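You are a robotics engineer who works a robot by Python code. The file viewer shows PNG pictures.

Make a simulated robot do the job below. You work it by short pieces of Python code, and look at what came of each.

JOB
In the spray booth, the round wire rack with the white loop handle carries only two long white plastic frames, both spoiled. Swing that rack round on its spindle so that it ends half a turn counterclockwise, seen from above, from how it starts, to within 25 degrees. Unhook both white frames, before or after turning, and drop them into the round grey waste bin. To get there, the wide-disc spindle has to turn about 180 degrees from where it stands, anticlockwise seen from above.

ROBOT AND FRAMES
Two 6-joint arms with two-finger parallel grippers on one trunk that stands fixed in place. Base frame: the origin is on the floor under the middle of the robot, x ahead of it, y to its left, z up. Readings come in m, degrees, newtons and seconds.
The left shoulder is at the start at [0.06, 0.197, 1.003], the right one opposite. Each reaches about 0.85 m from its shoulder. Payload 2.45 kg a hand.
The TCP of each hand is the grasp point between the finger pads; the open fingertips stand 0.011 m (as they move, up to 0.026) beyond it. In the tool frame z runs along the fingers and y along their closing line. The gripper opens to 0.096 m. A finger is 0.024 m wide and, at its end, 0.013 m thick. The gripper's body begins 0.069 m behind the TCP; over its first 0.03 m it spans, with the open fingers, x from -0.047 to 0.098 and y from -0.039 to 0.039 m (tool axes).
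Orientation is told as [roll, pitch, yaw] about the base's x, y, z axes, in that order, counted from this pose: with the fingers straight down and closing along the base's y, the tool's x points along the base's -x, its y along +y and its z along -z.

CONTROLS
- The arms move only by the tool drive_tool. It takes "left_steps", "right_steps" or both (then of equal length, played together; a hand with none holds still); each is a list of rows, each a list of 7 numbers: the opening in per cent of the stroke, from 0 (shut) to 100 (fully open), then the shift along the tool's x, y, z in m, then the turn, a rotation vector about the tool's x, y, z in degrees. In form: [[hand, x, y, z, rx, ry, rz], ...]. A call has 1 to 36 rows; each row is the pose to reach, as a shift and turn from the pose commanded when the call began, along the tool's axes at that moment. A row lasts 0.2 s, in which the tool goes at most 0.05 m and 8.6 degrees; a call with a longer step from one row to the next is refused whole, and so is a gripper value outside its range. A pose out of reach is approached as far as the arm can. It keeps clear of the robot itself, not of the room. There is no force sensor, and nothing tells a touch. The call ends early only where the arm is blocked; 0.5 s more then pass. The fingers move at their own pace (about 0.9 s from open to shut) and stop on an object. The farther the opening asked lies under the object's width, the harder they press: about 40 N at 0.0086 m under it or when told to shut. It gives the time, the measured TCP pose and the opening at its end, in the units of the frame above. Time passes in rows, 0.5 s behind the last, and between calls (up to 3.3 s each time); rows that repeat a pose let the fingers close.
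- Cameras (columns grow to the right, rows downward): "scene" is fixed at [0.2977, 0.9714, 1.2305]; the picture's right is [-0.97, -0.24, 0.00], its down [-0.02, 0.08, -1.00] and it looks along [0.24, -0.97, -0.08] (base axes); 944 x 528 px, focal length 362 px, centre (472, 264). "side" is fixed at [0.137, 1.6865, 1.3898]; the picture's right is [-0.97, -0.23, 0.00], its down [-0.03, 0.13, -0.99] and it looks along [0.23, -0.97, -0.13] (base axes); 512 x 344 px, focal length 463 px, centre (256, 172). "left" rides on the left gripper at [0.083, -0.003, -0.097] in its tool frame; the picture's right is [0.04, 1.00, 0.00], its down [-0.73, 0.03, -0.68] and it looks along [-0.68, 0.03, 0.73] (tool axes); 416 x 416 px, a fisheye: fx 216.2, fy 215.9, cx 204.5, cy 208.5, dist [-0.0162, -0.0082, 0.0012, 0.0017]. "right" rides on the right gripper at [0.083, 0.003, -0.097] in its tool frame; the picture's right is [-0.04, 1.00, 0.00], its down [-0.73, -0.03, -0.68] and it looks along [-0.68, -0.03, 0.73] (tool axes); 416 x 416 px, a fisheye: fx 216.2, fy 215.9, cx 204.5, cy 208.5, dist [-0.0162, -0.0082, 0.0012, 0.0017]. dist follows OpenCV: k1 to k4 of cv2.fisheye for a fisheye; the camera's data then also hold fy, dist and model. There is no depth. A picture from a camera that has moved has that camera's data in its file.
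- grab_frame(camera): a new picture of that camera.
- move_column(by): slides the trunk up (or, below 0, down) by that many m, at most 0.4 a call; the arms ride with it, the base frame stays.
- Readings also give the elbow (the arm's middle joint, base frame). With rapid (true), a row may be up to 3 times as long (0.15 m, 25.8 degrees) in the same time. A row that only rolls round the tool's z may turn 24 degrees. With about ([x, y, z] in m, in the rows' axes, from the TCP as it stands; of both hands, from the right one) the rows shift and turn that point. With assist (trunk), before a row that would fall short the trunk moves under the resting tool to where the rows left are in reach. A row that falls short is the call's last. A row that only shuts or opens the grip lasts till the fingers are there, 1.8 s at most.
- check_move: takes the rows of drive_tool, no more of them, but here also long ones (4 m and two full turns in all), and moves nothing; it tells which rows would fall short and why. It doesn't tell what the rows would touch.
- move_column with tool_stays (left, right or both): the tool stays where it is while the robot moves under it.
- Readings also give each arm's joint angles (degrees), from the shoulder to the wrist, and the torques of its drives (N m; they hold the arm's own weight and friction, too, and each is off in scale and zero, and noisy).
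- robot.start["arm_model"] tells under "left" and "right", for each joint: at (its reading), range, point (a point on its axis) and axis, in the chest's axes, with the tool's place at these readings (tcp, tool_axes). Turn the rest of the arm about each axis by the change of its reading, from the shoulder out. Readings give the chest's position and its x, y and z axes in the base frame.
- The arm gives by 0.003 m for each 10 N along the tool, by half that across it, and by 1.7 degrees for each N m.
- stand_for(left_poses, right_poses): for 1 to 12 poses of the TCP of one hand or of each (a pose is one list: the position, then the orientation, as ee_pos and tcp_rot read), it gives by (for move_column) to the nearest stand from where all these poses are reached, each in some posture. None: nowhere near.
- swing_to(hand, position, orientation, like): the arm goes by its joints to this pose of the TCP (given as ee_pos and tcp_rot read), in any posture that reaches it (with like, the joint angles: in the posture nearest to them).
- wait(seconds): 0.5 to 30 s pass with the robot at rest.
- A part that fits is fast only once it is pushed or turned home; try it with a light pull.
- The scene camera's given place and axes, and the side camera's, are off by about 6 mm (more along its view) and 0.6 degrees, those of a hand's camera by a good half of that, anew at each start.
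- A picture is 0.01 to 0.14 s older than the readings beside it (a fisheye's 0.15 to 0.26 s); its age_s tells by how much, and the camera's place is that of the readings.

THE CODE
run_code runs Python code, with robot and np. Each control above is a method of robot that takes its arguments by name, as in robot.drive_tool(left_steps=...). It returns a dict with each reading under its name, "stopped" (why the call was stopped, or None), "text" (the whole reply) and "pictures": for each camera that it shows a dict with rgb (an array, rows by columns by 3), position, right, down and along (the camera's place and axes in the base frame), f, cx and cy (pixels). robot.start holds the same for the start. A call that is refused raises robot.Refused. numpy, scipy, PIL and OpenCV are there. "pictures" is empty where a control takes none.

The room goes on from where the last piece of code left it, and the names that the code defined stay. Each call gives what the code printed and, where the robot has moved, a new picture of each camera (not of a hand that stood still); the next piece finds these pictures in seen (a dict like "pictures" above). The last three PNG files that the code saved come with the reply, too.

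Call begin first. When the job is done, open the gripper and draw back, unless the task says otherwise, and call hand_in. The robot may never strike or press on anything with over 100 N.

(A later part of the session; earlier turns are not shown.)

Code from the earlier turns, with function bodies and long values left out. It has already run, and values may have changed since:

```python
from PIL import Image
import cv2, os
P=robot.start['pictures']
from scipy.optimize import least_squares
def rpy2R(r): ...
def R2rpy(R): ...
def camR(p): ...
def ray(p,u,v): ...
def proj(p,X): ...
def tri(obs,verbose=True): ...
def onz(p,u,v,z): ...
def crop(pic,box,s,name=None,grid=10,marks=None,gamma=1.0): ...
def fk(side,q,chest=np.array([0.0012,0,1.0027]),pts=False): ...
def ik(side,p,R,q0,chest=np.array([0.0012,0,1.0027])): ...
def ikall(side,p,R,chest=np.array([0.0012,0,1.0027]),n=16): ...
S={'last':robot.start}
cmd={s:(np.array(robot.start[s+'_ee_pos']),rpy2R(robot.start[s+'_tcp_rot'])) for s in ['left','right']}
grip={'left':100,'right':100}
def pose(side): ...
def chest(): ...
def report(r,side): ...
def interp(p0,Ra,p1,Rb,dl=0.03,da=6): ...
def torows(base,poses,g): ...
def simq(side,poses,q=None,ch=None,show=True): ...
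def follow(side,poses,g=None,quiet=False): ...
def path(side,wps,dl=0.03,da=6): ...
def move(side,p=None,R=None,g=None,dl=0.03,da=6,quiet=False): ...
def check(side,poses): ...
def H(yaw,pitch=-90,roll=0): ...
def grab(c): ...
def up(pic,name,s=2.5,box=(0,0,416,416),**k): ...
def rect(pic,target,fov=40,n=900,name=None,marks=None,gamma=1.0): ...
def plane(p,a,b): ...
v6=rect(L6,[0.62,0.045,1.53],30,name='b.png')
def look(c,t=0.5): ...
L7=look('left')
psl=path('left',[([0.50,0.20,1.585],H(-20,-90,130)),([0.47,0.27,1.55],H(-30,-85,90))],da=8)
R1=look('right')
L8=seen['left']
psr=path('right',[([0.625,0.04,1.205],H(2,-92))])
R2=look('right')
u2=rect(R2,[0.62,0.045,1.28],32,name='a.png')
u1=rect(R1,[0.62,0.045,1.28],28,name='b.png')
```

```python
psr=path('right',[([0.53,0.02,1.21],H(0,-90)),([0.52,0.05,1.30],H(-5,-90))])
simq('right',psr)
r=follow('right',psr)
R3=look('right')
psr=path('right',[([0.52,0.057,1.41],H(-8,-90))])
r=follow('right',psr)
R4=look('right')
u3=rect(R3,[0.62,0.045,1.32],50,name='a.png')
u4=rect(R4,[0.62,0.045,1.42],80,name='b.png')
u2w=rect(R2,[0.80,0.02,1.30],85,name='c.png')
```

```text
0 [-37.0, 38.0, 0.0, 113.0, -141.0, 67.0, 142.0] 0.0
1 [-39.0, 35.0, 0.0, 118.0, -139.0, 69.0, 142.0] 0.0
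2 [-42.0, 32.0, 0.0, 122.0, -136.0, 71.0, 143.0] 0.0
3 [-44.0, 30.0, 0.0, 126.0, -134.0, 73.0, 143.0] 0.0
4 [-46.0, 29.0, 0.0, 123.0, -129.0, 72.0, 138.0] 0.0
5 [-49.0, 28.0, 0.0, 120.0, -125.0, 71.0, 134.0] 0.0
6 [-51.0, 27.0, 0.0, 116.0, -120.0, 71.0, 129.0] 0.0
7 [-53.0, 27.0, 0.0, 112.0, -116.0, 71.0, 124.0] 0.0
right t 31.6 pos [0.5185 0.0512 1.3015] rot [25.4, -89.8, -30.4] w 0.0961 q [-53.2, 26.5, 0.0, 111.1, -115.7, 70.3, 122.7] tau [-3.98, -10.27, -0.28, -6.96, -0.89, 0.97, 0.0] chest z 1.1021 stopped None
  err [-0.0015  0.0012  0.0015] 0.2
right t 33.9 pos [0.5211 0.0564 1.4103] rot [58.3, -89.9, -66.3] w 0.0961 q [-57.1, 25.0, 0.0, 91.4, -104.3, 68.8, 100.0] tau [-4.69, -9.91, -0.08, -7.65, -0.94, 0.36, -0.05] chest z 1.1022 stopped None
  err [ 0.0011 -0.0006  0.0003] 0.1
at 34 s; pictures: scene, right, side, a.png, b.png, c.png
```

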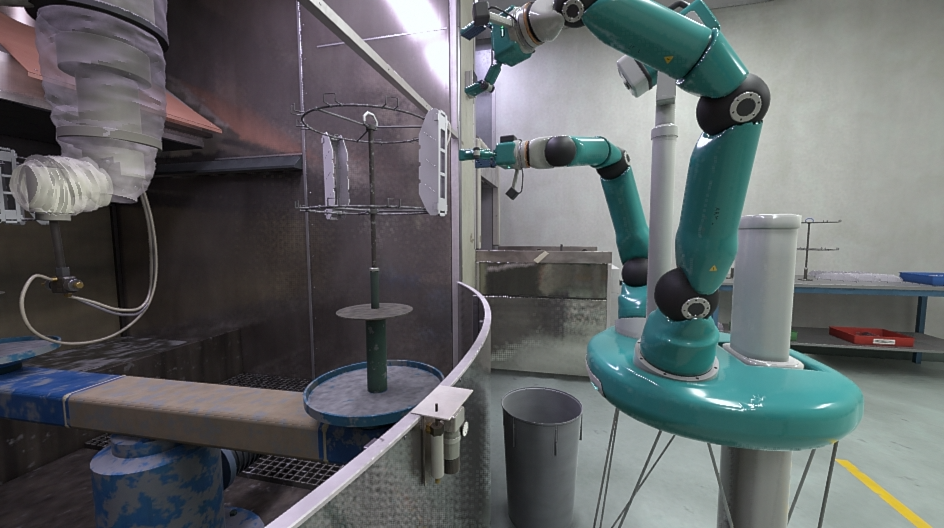

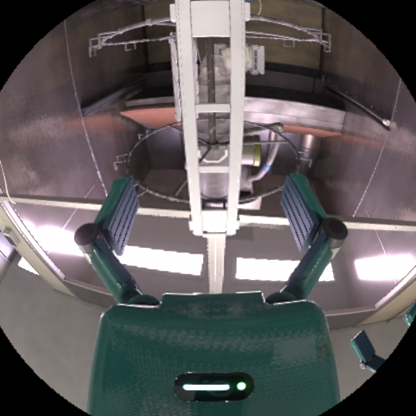

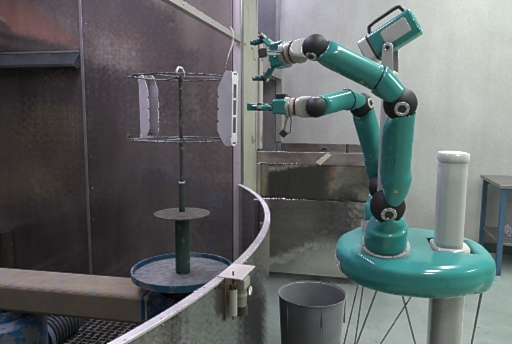

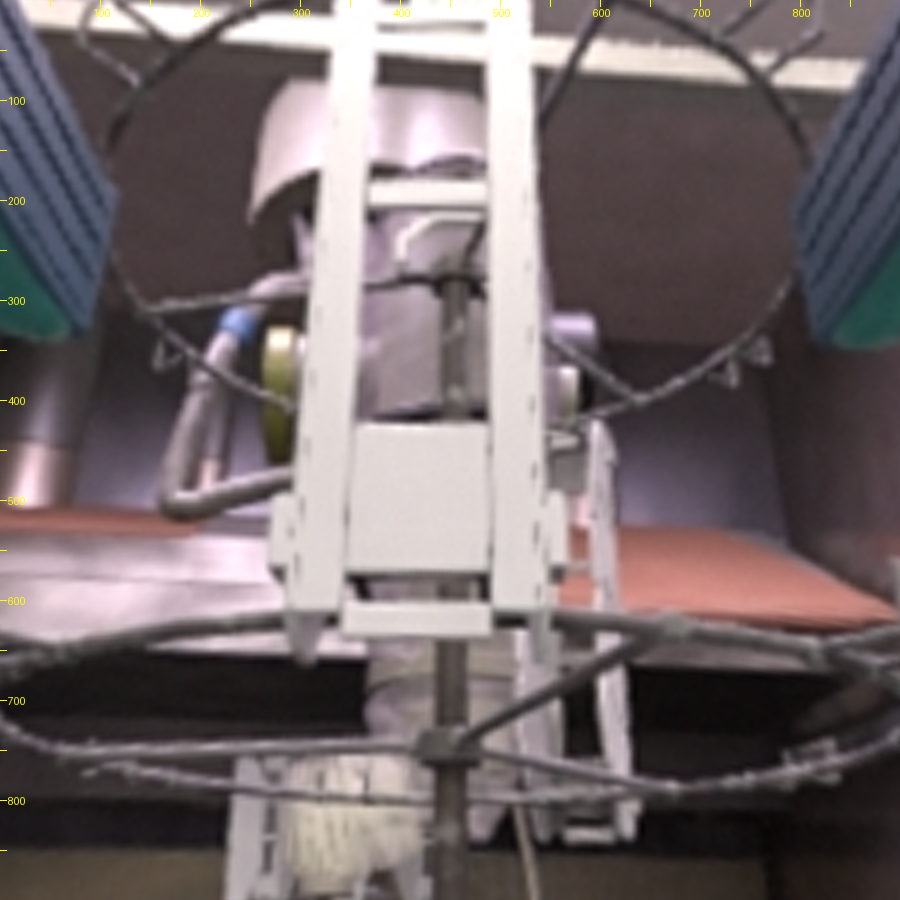

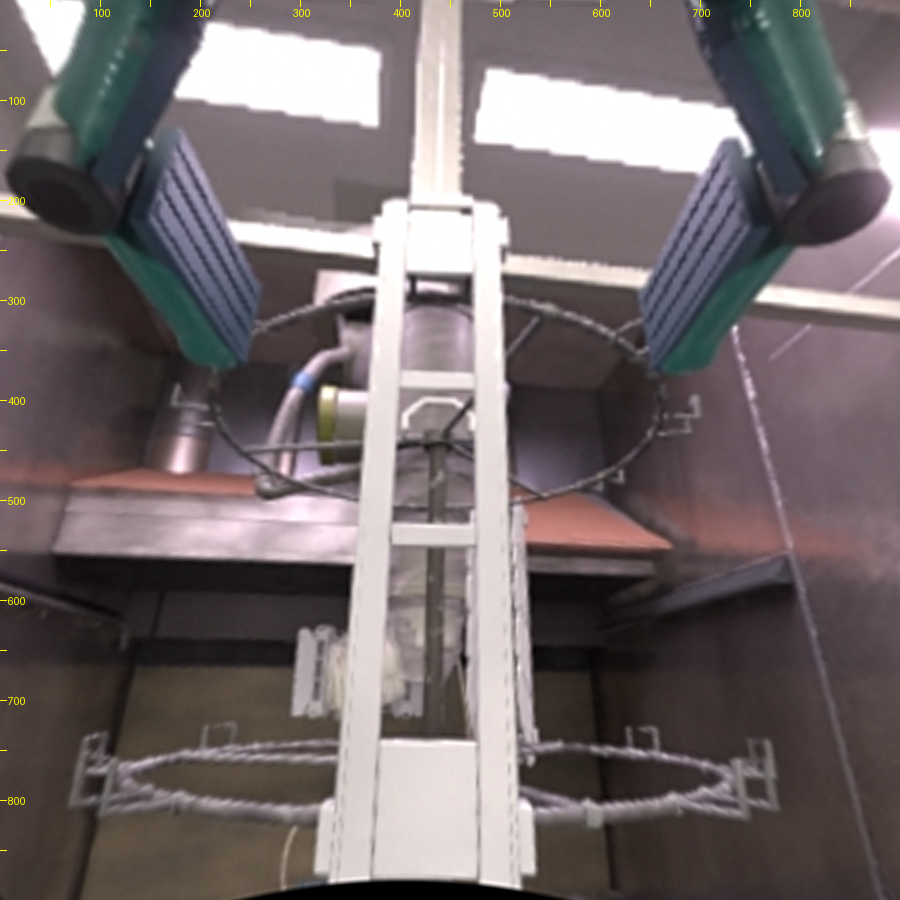

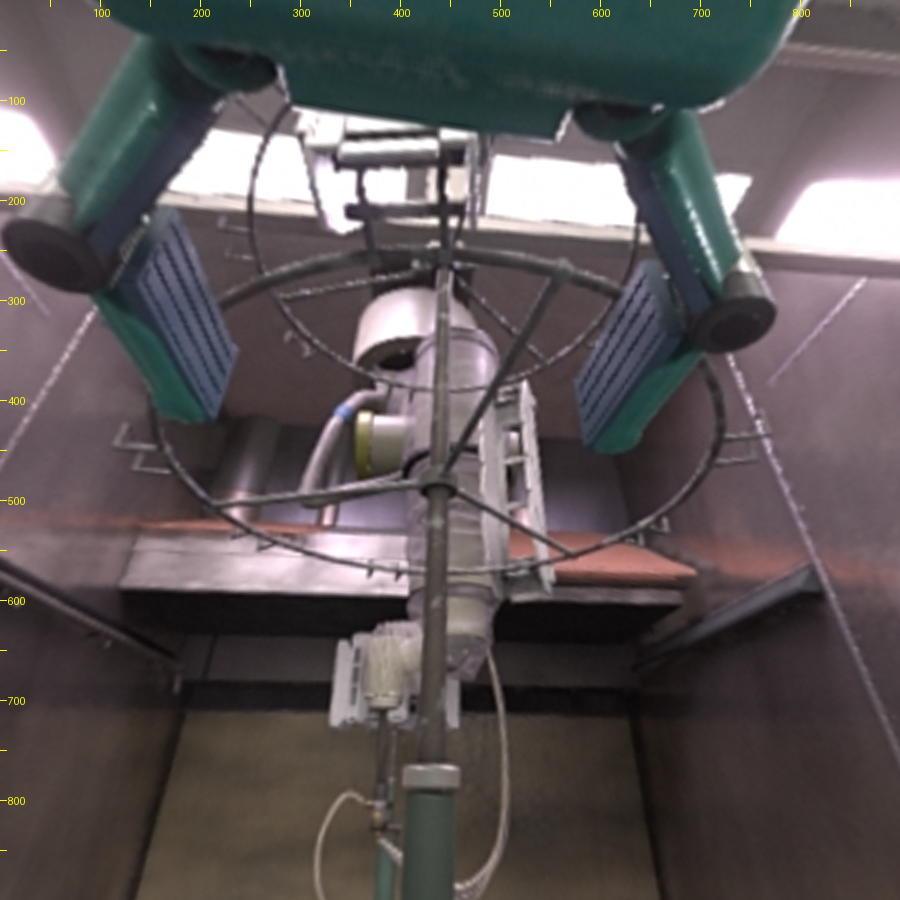

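```python
u1w=rect(R1,[0.64,0.045,1.36],70)
print('low hub');tri([(u2w,438,485),(u3,447,745),(u1w,578,722)])
print('top hub');tri([(u3,455,280),(u4,436,438),(u1w,545,445)])
print('low spoke near');sn=tri([(u2w,565,268),(u3,672,628),(u4,594,813)])
print('low spoke far right');tri([(u2w,572,553),(u3,672,790),(u1w,797,765)])
print('bar2 top L');tri([(u3,369,182),(u4,391,525)])
print('bar2 top R');tri([(u3,486,184),(u4,474,525)])
print('low plate top L');tri([(u3,356,423),(u4,380,740),(u1,276,212)])
print('low plate top R');tri([(u3,488,423),(u4,476,741),(u1,443,158)])
print('bottom bar BL');tri([(u3,343,635),(u1,260,470),(u2,238,392)])
print('bottom bar BR');tri([(u3,490,636),(u1,446,418),(u2,503,352)])
# ring fit
def fit_ring(obs,x0):
    def f(x):
        out=[]
        for p,u,v,k in obs:
            th=np.radians(np.arange(0,360,.5));X=np.c_[x[0]+x[2]*np.cos(th),x[1]+x[2]*np.sin(th),np.full_like(th,x[3+k])]
            uv=proj(p,X);i=np.argmin(np.hypot(uv[:,0]-u,uv[:,1]-v));t=uv[(i+1)%720]-uv[i-1];t/=np.linalg.norm(t)
            out.append((t[0]*(v-uv[i,1])-t[1]*(u-uv[i,0]))*500/p['f'])
        return np.array(out)
    r=least_squares(f,x0,diff_step=1e-4);print(r.x.round(4),r.fun.round(1));return r.x
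obs=[(u2w,*a,0) for a in [(250,288),(370,255),(500,255),(600,286),(720,430),(680,500),(572,553),(440,572),(300,553),(215,505),(157,420)]]
obs+=[(u3,*a,0) for a in [(50,655),(250,622),(580,618),(750,640),(300,797),(200,783),(750,780)]]
obs+=[(u4,*a,0) for a in [(250,810),(650,810),(250,746),(620,748)]]
obs+=[(u4,*a,1) for a in [(300,314),(440,296),(550,311),(662,410),(600,481),(300,484),(217,405)]]
obs+=[(u3,*a,1) for a in [(200,38),(112,140),(200,368),(700,371),(805,140),(700,30)]]
obs+=[(u2w,*a,1) for a in [(252,200),(330,364),(430,388),(600,315)]]
ringx=fit_ring(obs,[0.82,0.015,0.18,1.29,1.52])
for z in [1.275,1.285,1.295]:
    print(z,'crossbar',onz(u2,425,497,z).round(4),'ring',onz(u2,445,610,z).round(4))
```

```text
low hub
[0.8293 0.0273 1.2911] res [-1.6 -1.4  0.6 -0.5  0.7  1.7]
top hub
[0.8308 0.024  1.5279] res [-0.8 -2.8  2.1  1.3  0.2  3.6]
low spoke near
[ 0.652  -0.0138  1.2897] res [-3.6  1.5  2.1 -1.8  0.2  1.5]
low spoke far right
[ 0.9463 -0.1017  1.2897] res [-0.4  1.7  0.3  0.5 -0.3 -1.7]
bar2 top L
[0.6031 0.0667 1.3826] res [-2.5  0.2  3.6 -0.2]
bar2 top R
[0.6025 0.0382 1.3838] res [-1.8  0.3  2.6 -0.3]
low plate top L
[0.6036 0.0667 1.3177] res [-1.9 -2.3  4.6  0.2 -0.6  1.8]
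low plate top R
[0.6014 0.0389 1.3175] res [-1.5 -0.8  3.6 -0.5 -0.5  1. ]
bottom bar BL
[0.6074 0.0676 1.2734] res [-3.6 -3.6  4.6  5.4 -0.6 -3.5]
bottom bar BR
[0.6041 0.0387 1.2729] res [ 0.  -3.1  4.8  4.6 -3.  -3.1]
[0.8238 0.0243 0.1756 1.2904 1.5243] [-3.1 -1.7 -1.8  3.6  1.2 -1.5  0.7 -0.9 -3.6  1.8  0.7 -2.1 -0.7  0.7
  3.5 -1.4  1.  -0.4 -1.2  3.7  4.6  2.2 -2.2 -0.1 -0.3  0.4 -3.7  0.5
  5.1  0.4  2.1 -0.7  0.2 -0.5  0.4  2.6 -6.9  1.6  2.4]
1.275 crossbar [0.6233 0.0481 1.275 ] ring [0.639  0.0467 1.275 ]
1.285 crossbar [0.6291 0.0486 1.285 ] ring [0.6458 0.0471 1.285 ]
1.295 crossbar [0.6349 0.0491 1.295 ] ring [0.6527 0.0475 1.295 ]
at 34 s; pictures: none, as the robot has not moved
```

```python
def onplane(p,u,v,p0,n):
    o,d=ray(p,u,v);return o+d*((p0-o)@n)/(d@n)
w8=rect(L8,[0.66,0.045,1.4],55)
# local frame: er outward, et to robot's left
az=np.radians(172.7);er=np.array([np.cos(az),np.sin(az),0]);et=np.cross(er,[0,0,1.])
F0=np.array([0.602,0.050,0])
print(er,et)
for uv in [(530,200),(515,187),(490,182),(478,192),(428,320),(427,597),(470,712),(500,720),(503,712)]:
    X=onplane(w8,*uv,F0+0.025*et,et);print(uv,'depth',round(-(X-F0)@er,4),'z',X[2].round(4))
print('scene')
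for uv in [(790,152),(770,142),(745,155),(697,262),(697,570),(742,670),(790,675)]:
    X=onplane(P['scene'],280+uv[0]/5-.5,80+uv[1]/5-.5,F0+0.025*et,et);print(uv,'depth',round(-(X-F0)@er,4),'z',X[2].round(4))
print('L6 from above')
for nm,uv,z in [('ring',(310,325),1.524),('crossbar',(365,392),1.530),('face top',(415,500),1.538),('shelf edge',(400,470),1.524),('wing top in',(160,405),1.540),('hooktop',(360,365),1.542)]:
    X=onz(v6,*uv,z);print(nm,round(-(X-F0)@er,4),round((X-F0)@et,4))
print('hook from L7')
w7=rect(L7,[0.78,0.02,1.45],65)
for uv in [(705,372),(757,382),(700,395),(753,406)]:
    X=onz(w7,*uv,1.524);print(X.round(4),np.hypot(X[0]-.823,X[1]-.022).round(4))
X=onz(w7,753,406,1.524);o,d=ray(w7,758,374);s=((X-o)[:2]@d[:2])/(d[:2]@d[:2]);print('hook top',o+s*d)
rect(L7,X,14,name='a.png');rect(L8,[0.62,0.06,1.5],22,name='b.png');
```

```text
[-0.99189444  0.12706461  0.        ] [ 0.12706461  0.99189444 -0.        ]
(530, 200) depth -0.0042 z 1.5284
(515, 187) depth 0.0035 z 1.5331
(490, 182) depth 0.0165 z 1.5345
(478, 192) depth 0.0228 z 1.5303
(428, 320) depth 0.052 z 1.4721
(427, 597) depth 0.0545 z 1.325
(470, 712) depth 0.0245 z 1.2675
(500, 720) depth 0.0046 z 1.2725
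(503, 712) depth 0.0028 z 1.2783
scene
(790, 152) depth 0.0089 z 1.5453
(770, 142) depth 0.0203 z 1.5516
(745, 155) depth 0.0347 z 1.5469
(697, 262) depth 0.0634 z 1.4963
(697, 570) depth 0.0656 z 1.3381
(742, 670) depth 0.0393 z 1.2851
(790, 675) depth 0.0112 z 1.282
L6 from above
ring 0.0533 0.0068
crossbar 0.0314 0.0045
face top 0.0038 0.0055
shelf edge 0.0229 0.0024
wing top in 0.0246 0.0297
hooktop 0.0227 0.0068
hook from L7
[ 0.6812 -0.0681  1.524 ] 0.168
[ 0.6623 -0.0821  1.524 ] 0.1914
[ 0.6629 -0.0486  1.524 ] 0.1749
[ 0.6448 -0.0618  1.524 ] 0.1969
hook top [ 0.64562339 -0.06114378  1.53894852]
at 34 s; pictures: a.png, b.png
```

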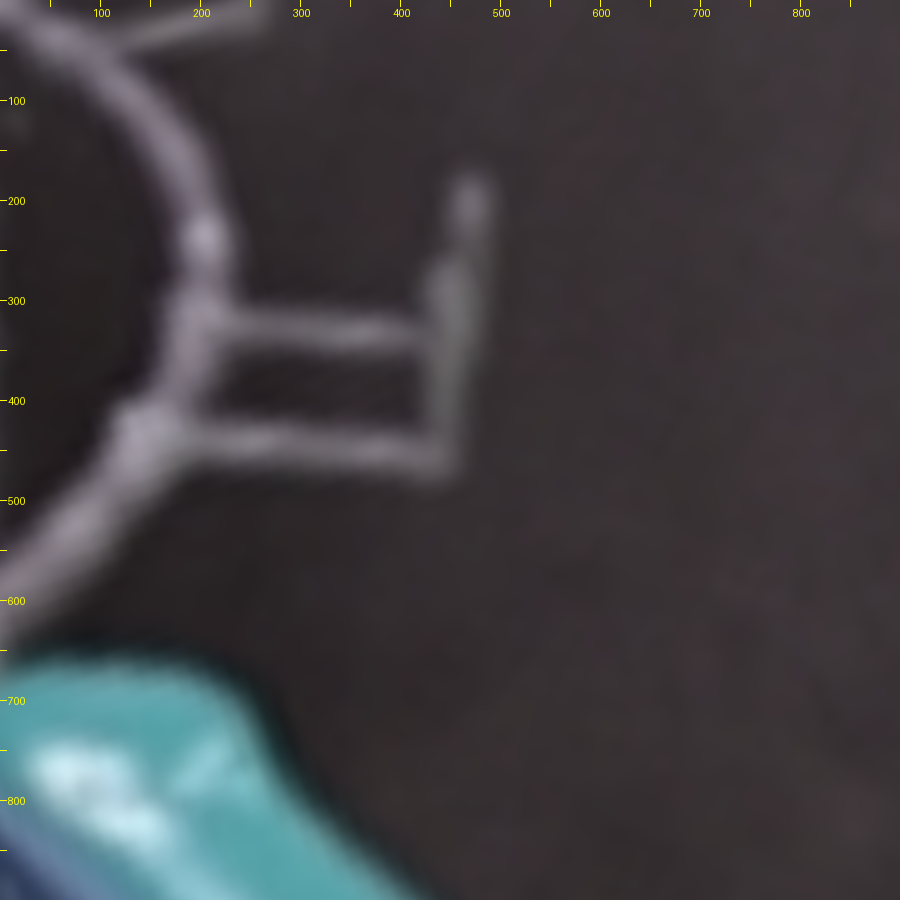

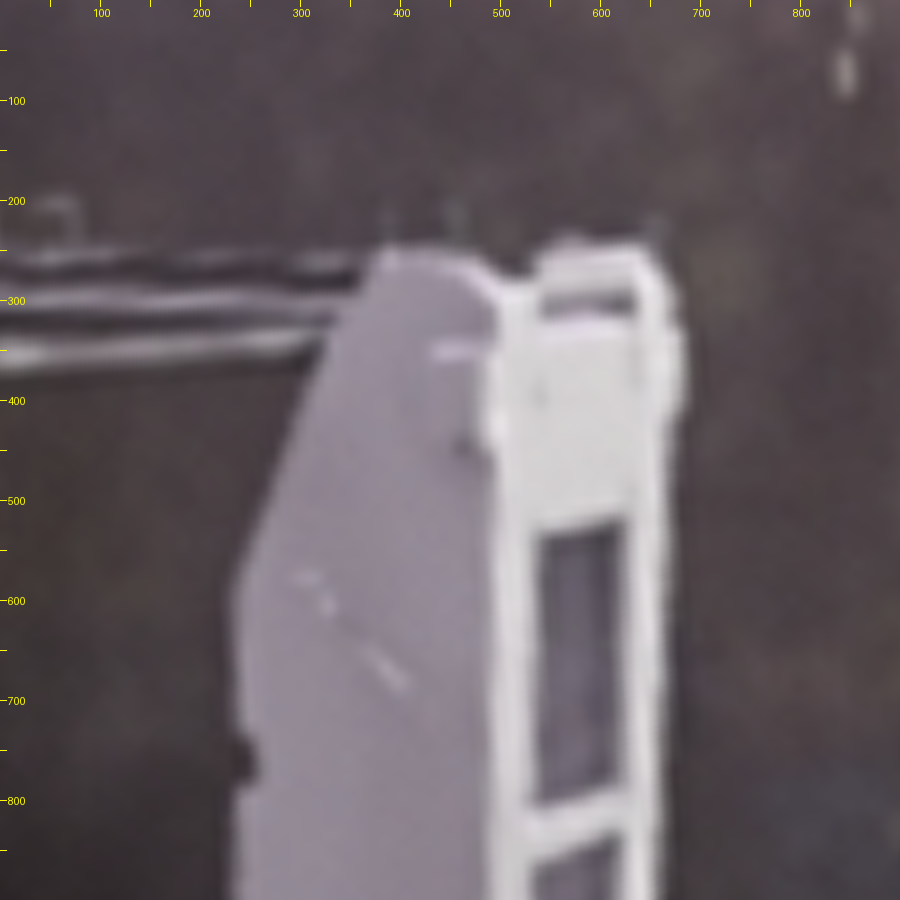

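```python
pm,Rm=pose('right')
def fingerbias(vp,a,b,pm,Rm,half=0.048):
    Xa=onplane(vp,*a,pm+half*Rm[:,1],Rm[:,1]);Xb=onplane(vp,*b,pm-half*Rm[:,1],Rm[:,1])
    print(((Xa-pm)@Rm).round(4),((Xb-pm)@Rm).round(4))
    def f(x):
        return np.r_[proj(vp,pm+Rm@[x[0],half+x[2],x[1]])[0]-a,proj(vp,pm+Rm@[x[0],-half+x[2],x[1]])[0]-b]
    r=least_squares(f,[0,0,0.]);print(r.x.round(4),r.fun.round(1))
fingerbias(u4,(261,286),(639,293),pm,Rm)
fingerbias(u4,(177,128),(725,139),pm,Rm)
print(((np.array([0.603,0.0525,1.41])-pm)@Rm).round(4))
def loc(d,t,z,F=None,e=None):
    F=F0 if F is None else F; e=er if e is None else e
    X=F-d*e+t*np.cross(e,[0,0,1.]);return np.array([X[0],X[1],z])
F0=np.array([0.603,0.051,0])
r=move('right',loc(-0.03,0,1.405),H(-7.3,-90),dl=0.02)
R5=look('right')
u5=rect(R5,loc(0,0,1.42),80,name='a.png',marks=[np.array([loc(0,t,z) for t in (-.025,0,.025) for z in np.arange(1.27,1.55,.02)])])
```

```text
[-0.0069  0.048   0.0018] [-0.0182 -0.048   0.0161]
[-0.0127  0.009   0.0031] [-0.   2.1  0.  -2.1]
[-0.0025  0.048  -0.0399] [-0.0137 -0.048  -0.0311]
[-0.0082 -0.0355  0.0032] [-0.  3.  0. -3.]
[0.0002 0.0075 0.0817]
right t 35.6 pos [0.5746 0.0536 1.4069] rot [56.5, -89.8, -64.1] w 0.0961 q [-51.5, 29.6, 0.0, 83.8, -106.1, 62.6, 98.4] tau [-5.5, -11.74, -0.27, -7.58, -1.06, 0.35, 0.02] chest z 1.1022 stopped None
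  err [ 0.0014 -0.0012  0.0019] 0.36
at 36 s; pictures: scene, right, side, a.png
```

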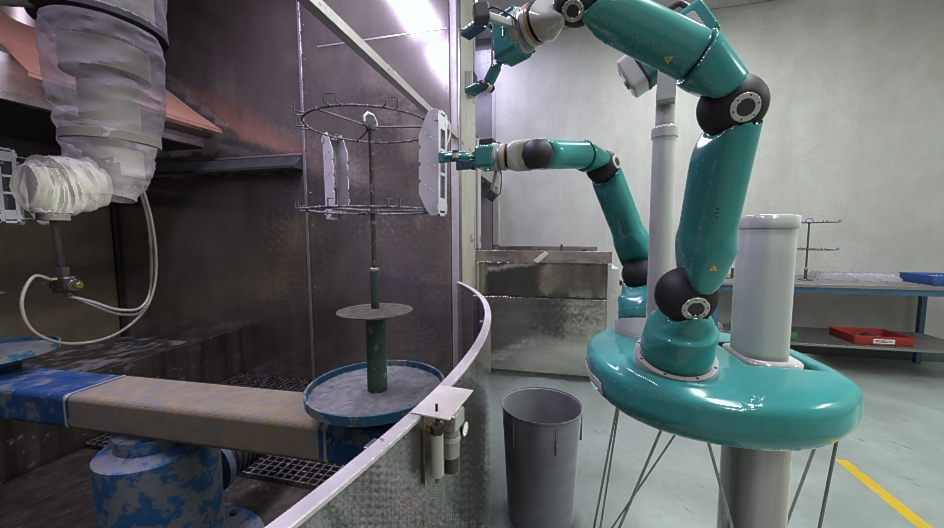

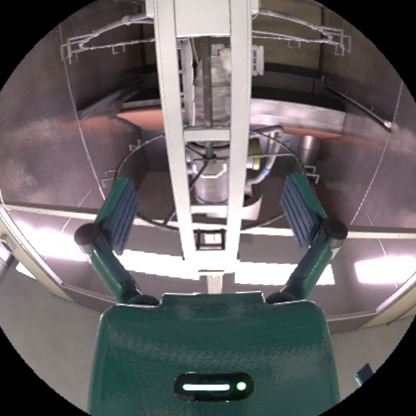

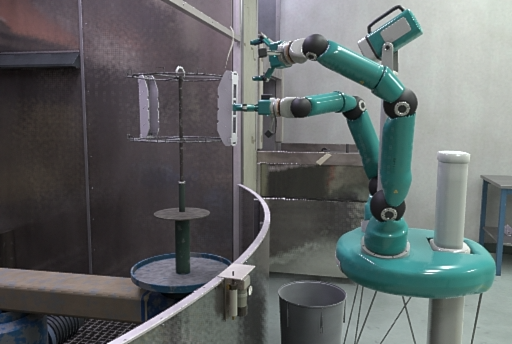

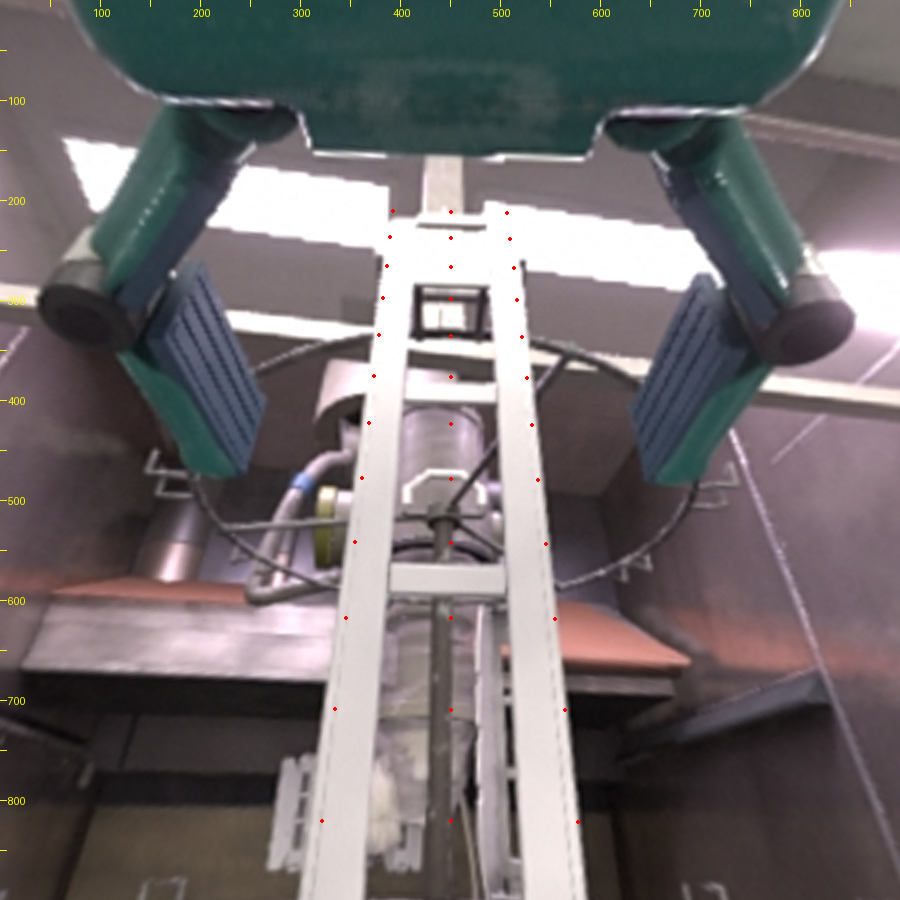

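```python
def setgrip(side,g,n=1):
    grip[side]=g
    r=robot.drive_tool(**{side+'_steps':[[float(g),0,0,0,0,0,0]]*n});S['last']=r;report(r,side);return r
r=move('right',loc(0.024,-0.001,1.405),H(-7.3,-90),g=80,dl=0.012)
A0={c:look(c) for c in ['left','scene','right']}
r=setgrip('right',62,2)
r=setgrip('right',44,3)
A1={c:look(c) for c in ['left','scene','right']}
def pair(a,b,target,fov,name,n=600):
    Image.fromarray(np.hstack([rect(x,target,fov,n)['rgb'] for x in (a,b)])).save(name)
pair(A0['left'],A1['left'],[0.68,0.045,1.41],58,'a.png')
pair(A0['right'],A1['right'],[0.65,0.045,1.43],85,'b.png')
```

```text
right t 37.5 pos [0.6268 0.046  1.407 ] rot [49.6, -89.8, -56.5] w 0.0769 q [-46.1, 34.2, 0.0, 75.4, -106.7, 56.2, 95.8] tau [-5.44, -12.96, 0.21, -8.04, -0.83, 0.2, -0.09] chest z 1.1022 stopped None
  err [ 0.0001 -0.001   0.002 ] 0.45
right t 39.7 pos [0.6271 0.0462 1.4068] rot [51.0, -89.7, -58.1] w 0.0602 q [-46.1, 34.3, 0.0, 75.2, -106.7, 56.2, 95.8] tau [-6.35, -12.96, -0.43, -7.88, -0.85, 0.22, -0.07] chest z 1.1022 stopped None
right t 40.9 pos [0.6267 0.0461 1.407 ] rot [49.4, -89.7, -56.5] w 0.0518 q [-46.1, 34.2, 0.0, 75.3, -106.7, 56.2, 95.8] tau [-5.78, -13.06, -0.18, -8.26, -0.96, 0.18, 0.04] chest z 1.1022 stopped None
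at 42 s; pictures: scene, right, side, a.png, b.png
```

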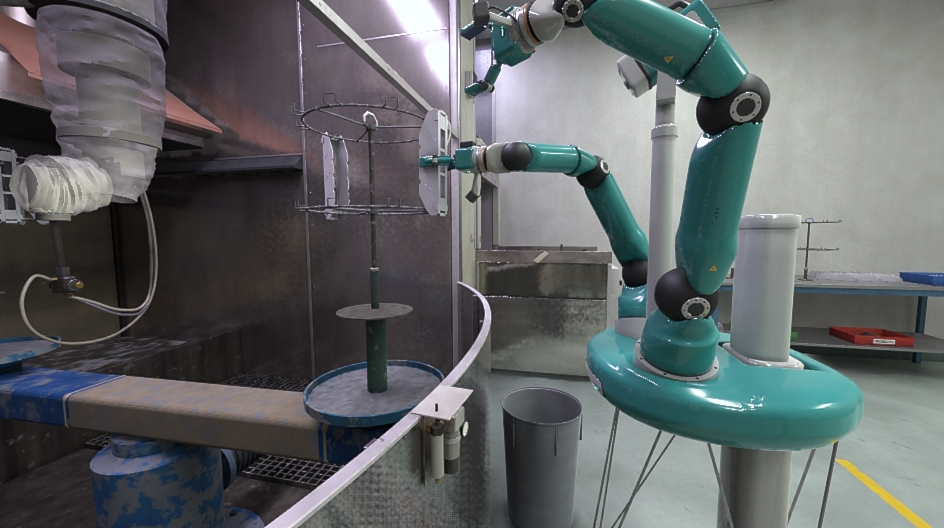

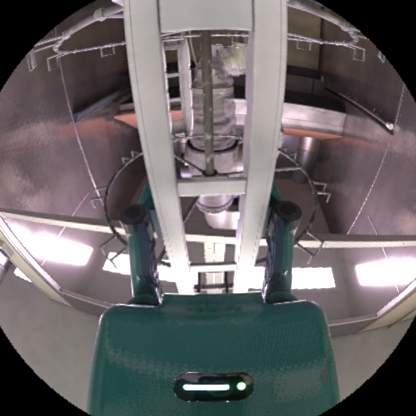

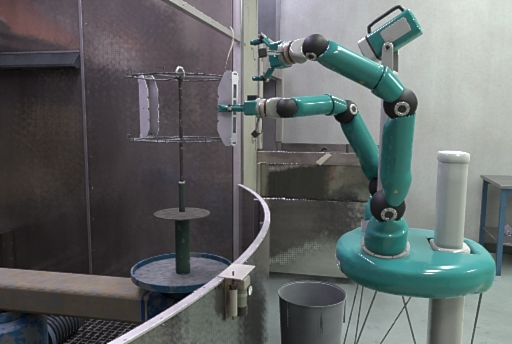

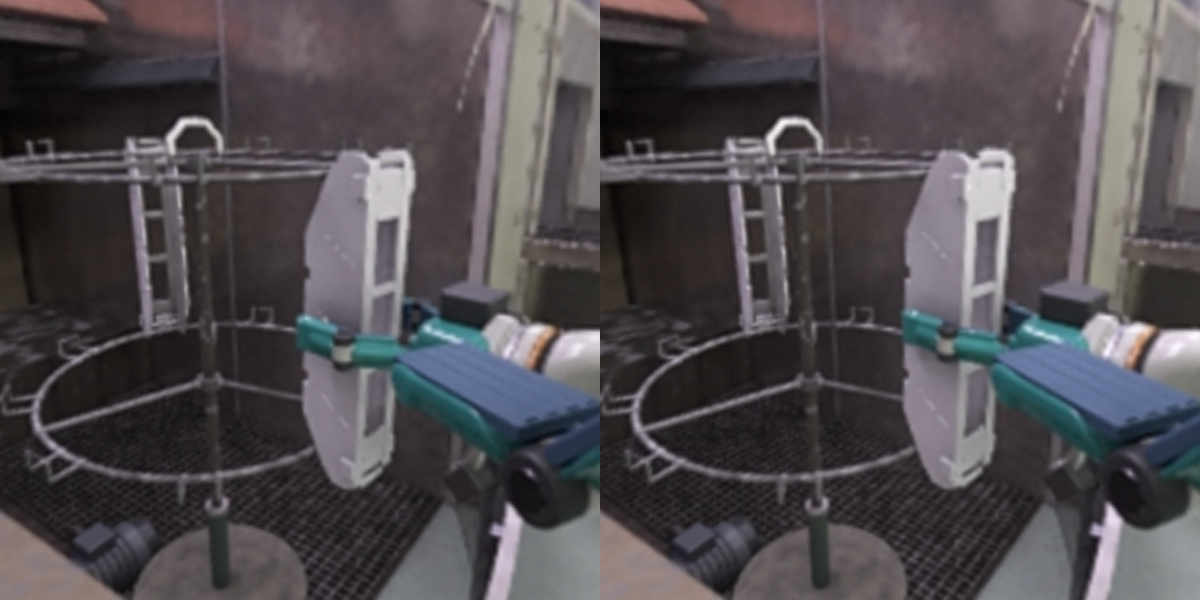

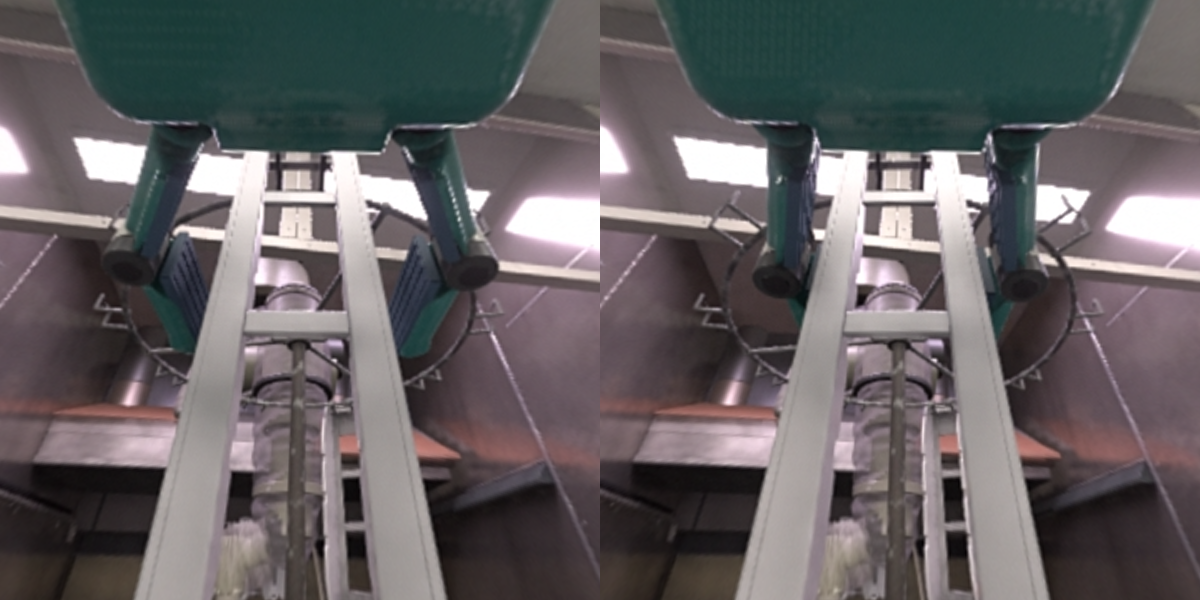

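```python
pg=cmd['right'][0].copy()
r=move('right',pg+[0,0,0.011],dl=0.004)
A2={c:look(c) for c in ['left','scene','right']}
pair(A1['left'],A2['left'],[0.68,0.045,1.41],58,'a.png')
def shift(a,b,box):
    A=cv2.cvtColor(a['rgb'],cv2.COLOR_RGB2GRAY)[box[1]:box[3],box[0]:box[2]].astype(np.float32)
    B=cv2.cvtColor(b['rgb'],cv2.COLOR_RGB2GRAY)[box[1]:box[3],box[0]:box[2]].astype(np.float32)
    w=np.eye(2,3,dtype=np.float32)
    try:
        cc,w=cv2.findTransformECC(A,B,w,cv2.MOTION_TRANSLATION,(3,100,1e-5),None,3);return w[:,2].round(2),round(cc,3)
    except Exception as e: return None
print('loop shift px',shift(A1['scene'],A2['scene'],(358,106,384,134)),'far frame',shift(A1['scene'],A2['scene'],(316,128,354,226)))
```

```text
right t 43.4 pos [0.6268 0.0459 1.4173] rot [37.4, -89.7, -44.4] w 0.0518 q [-46.3, 34.5, 0.0, 72.7, -105.0, 55.7, 92.9] tau [-6.42, -13.24, -0.57, -8.35, -1.04, 0.12, -0.06] chest z 1.1021 stopped None
  err [ 0.0001 -0.0011  0.0013] 0.42
loop shift px (array([-1.38,  0.26], dtype=float32), 0.961) far frame (array([-0.75,  0.42], dtype=float32), 0.973)
at 45 s; pictures: scene, right, side, a.png
```

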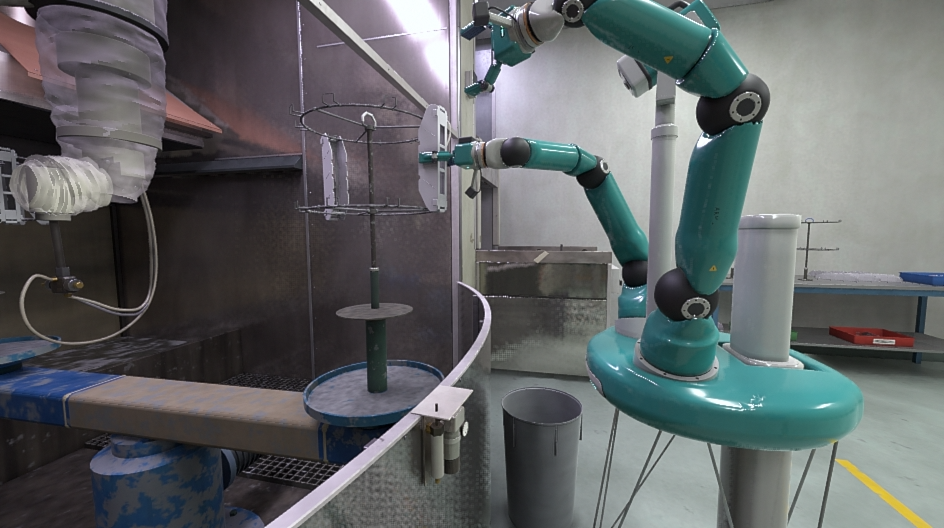

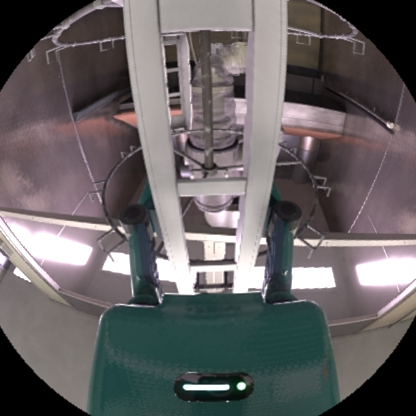

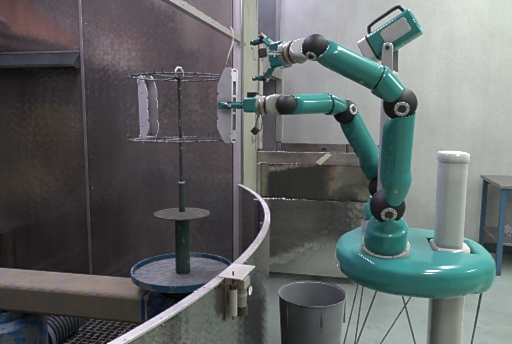

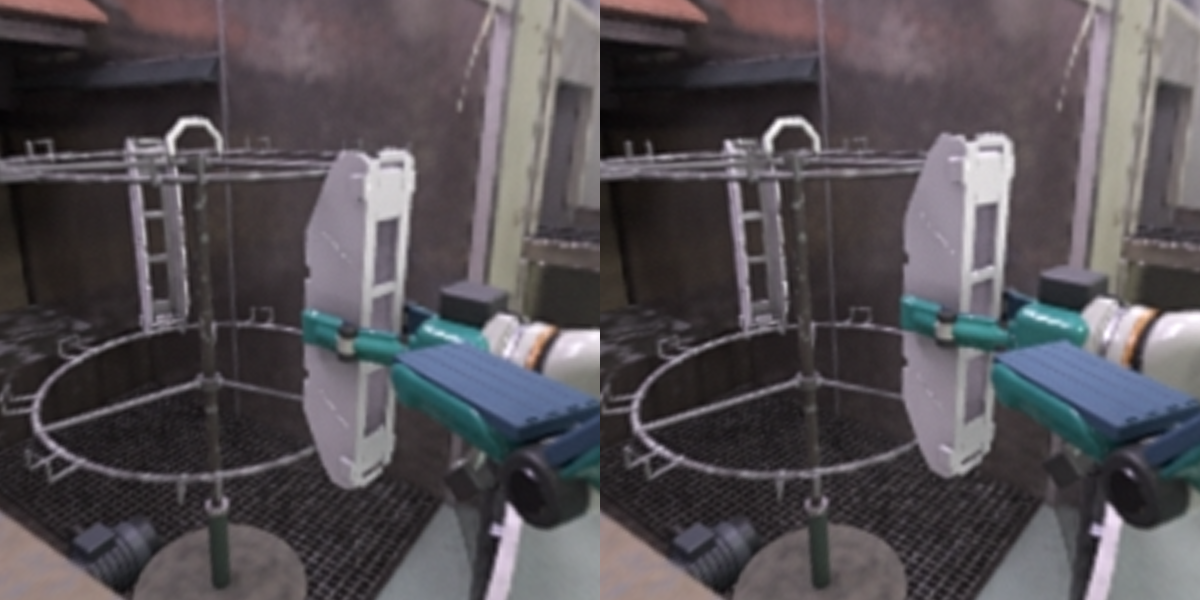

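```python
r=move('right',pg+[0,0,0.025],dl=0.004)
A3={c:look(c) for c in ['left','scene','right']}
pair(A2['left'],A3['left'],[0.68,0.045,1.41],58,'a.png')
pair(A2['left'],A3['left'],[0.63,0.05,1.53],20,'b.png')
pair(A2['scene'],A3['scene'],[0.75,0.05,1.42],28,'c.png')
print('loop shift px',shift(A1['scene'],A3['scene'],(358,106,384,134)),'far frame',shift(A1['scene'],A3['scene'],(316,128,354,226)))
```

```text
right t 46.0 pos [0.6268 0.0468 1.4308] rot [40.5, -89.7, -47.5] w 0.0518 q [-46.7, 34.7, 0.0, 69.9, -103.1, 55.5, 89.7] tau [-6.34, -12.75, -0.05, -8.55, -1.05, 0.07, -0.01] chest z 1.1022 stopped None
  err [ 0.0001 -0.0002  0.0008] 0.42
loop shift px (array([-1.28,  0.29], dtype=float32), 0.966) far frame (array([-0.72,  0.43], dtype=float32), 0.973)
at 48 s; pictures: scene, right, side, a.png, b.png, c.png
```

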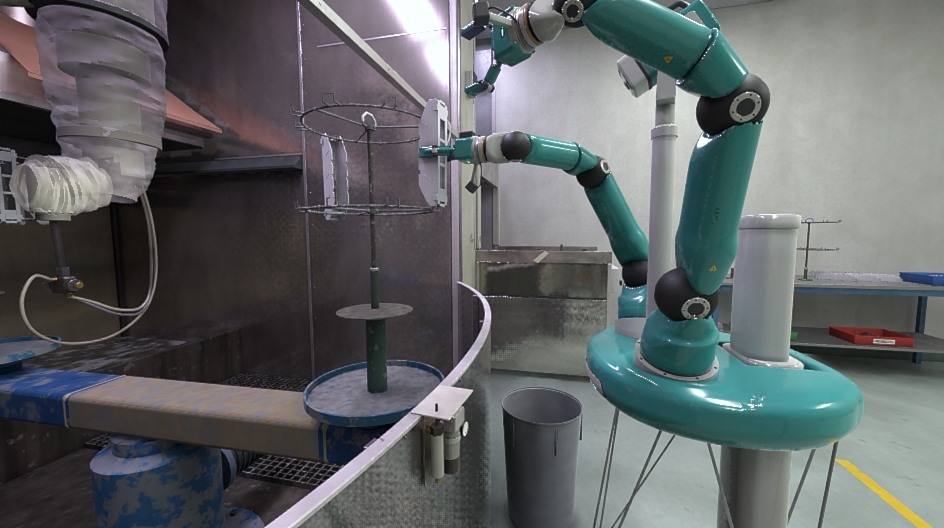

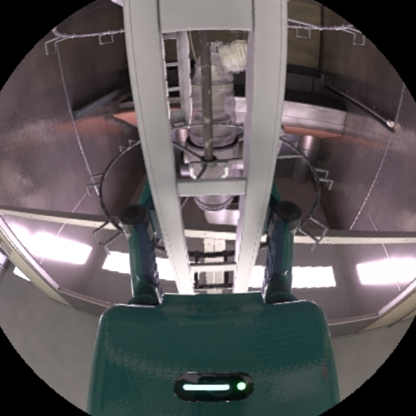

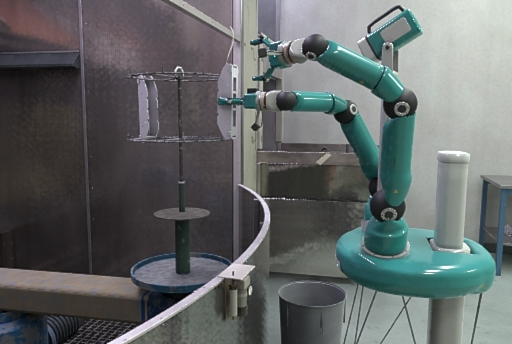

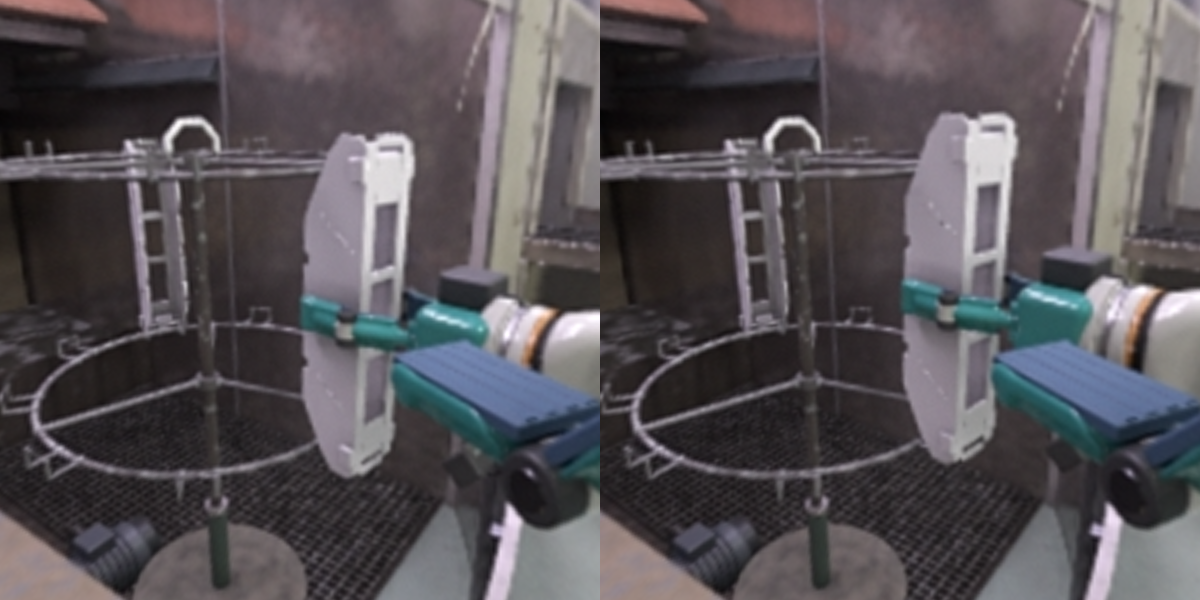

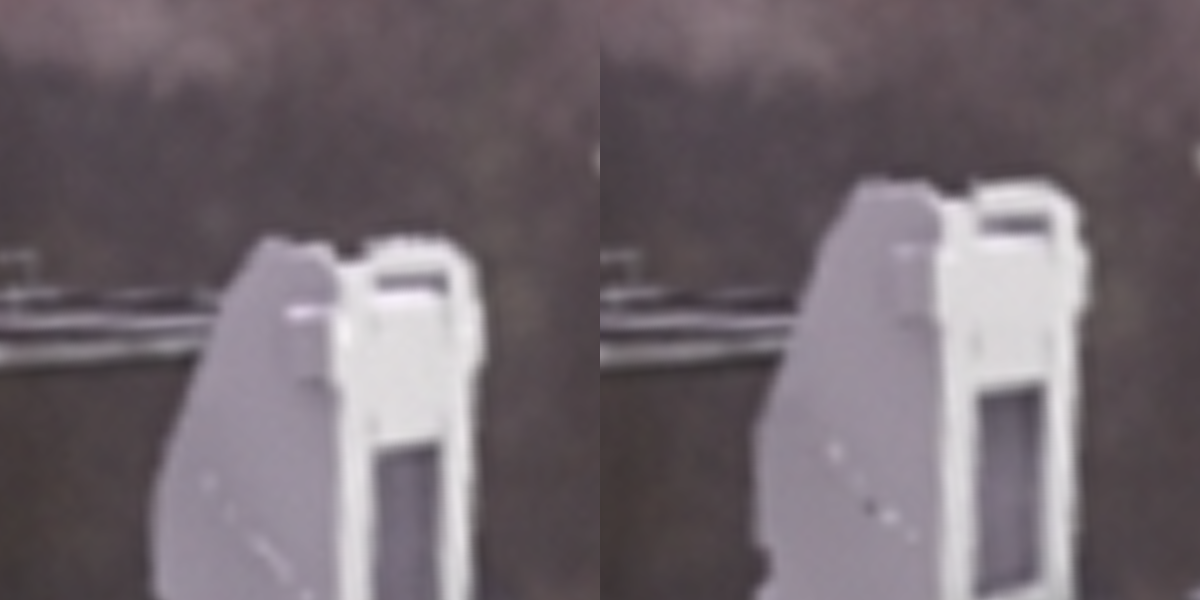

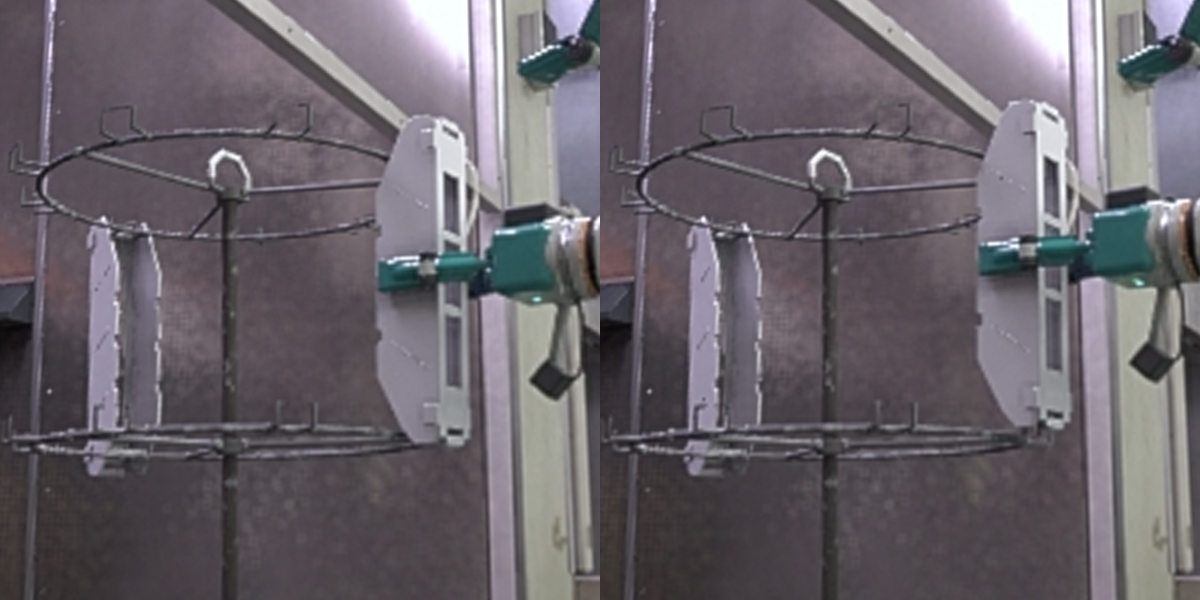

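```python
r=move('right',pg+[0,0,0.026]+0.012*er,dl=0.004)
A4={c:look(c) for c in ['left','scene','right']}
pair(A3['left'],A4['left'],[0.68,0.045,1.41],58,'a.png')
pair(A3['scene'],A4['scene'],[0.75,0.05,1.42],28,'c.png')
print('loop shift px',shift(A1['scene'],A4['scene'],(358,106,384,134)),'far frame',shift(A1['scene'],A4['scene'],(316,128,354,226)))
```

```text
right t 48.7 pos [0.6156 0.0474 1.4334] rot [53.1, -89.6, -60.1] w 0.0518 q [-47.8, 33.4, 0.0, 71.9, -103.2, 56.7, 90.4] tau [-5.85, -12.46, -0.23, -8.64, -1.03, 0.12, -0.11] chest z 1.1022 stopped None
  err [ 0.0008 -0.0011  0.0024] 0.5
loop shift px (array([-1.27,  0.27], dtype=float32), 0.968) far frame (array([-0.7,  0.4], dtype=float32), 0.971)
at 50 s; pictures: scene, right, side, a.png, c.png
```

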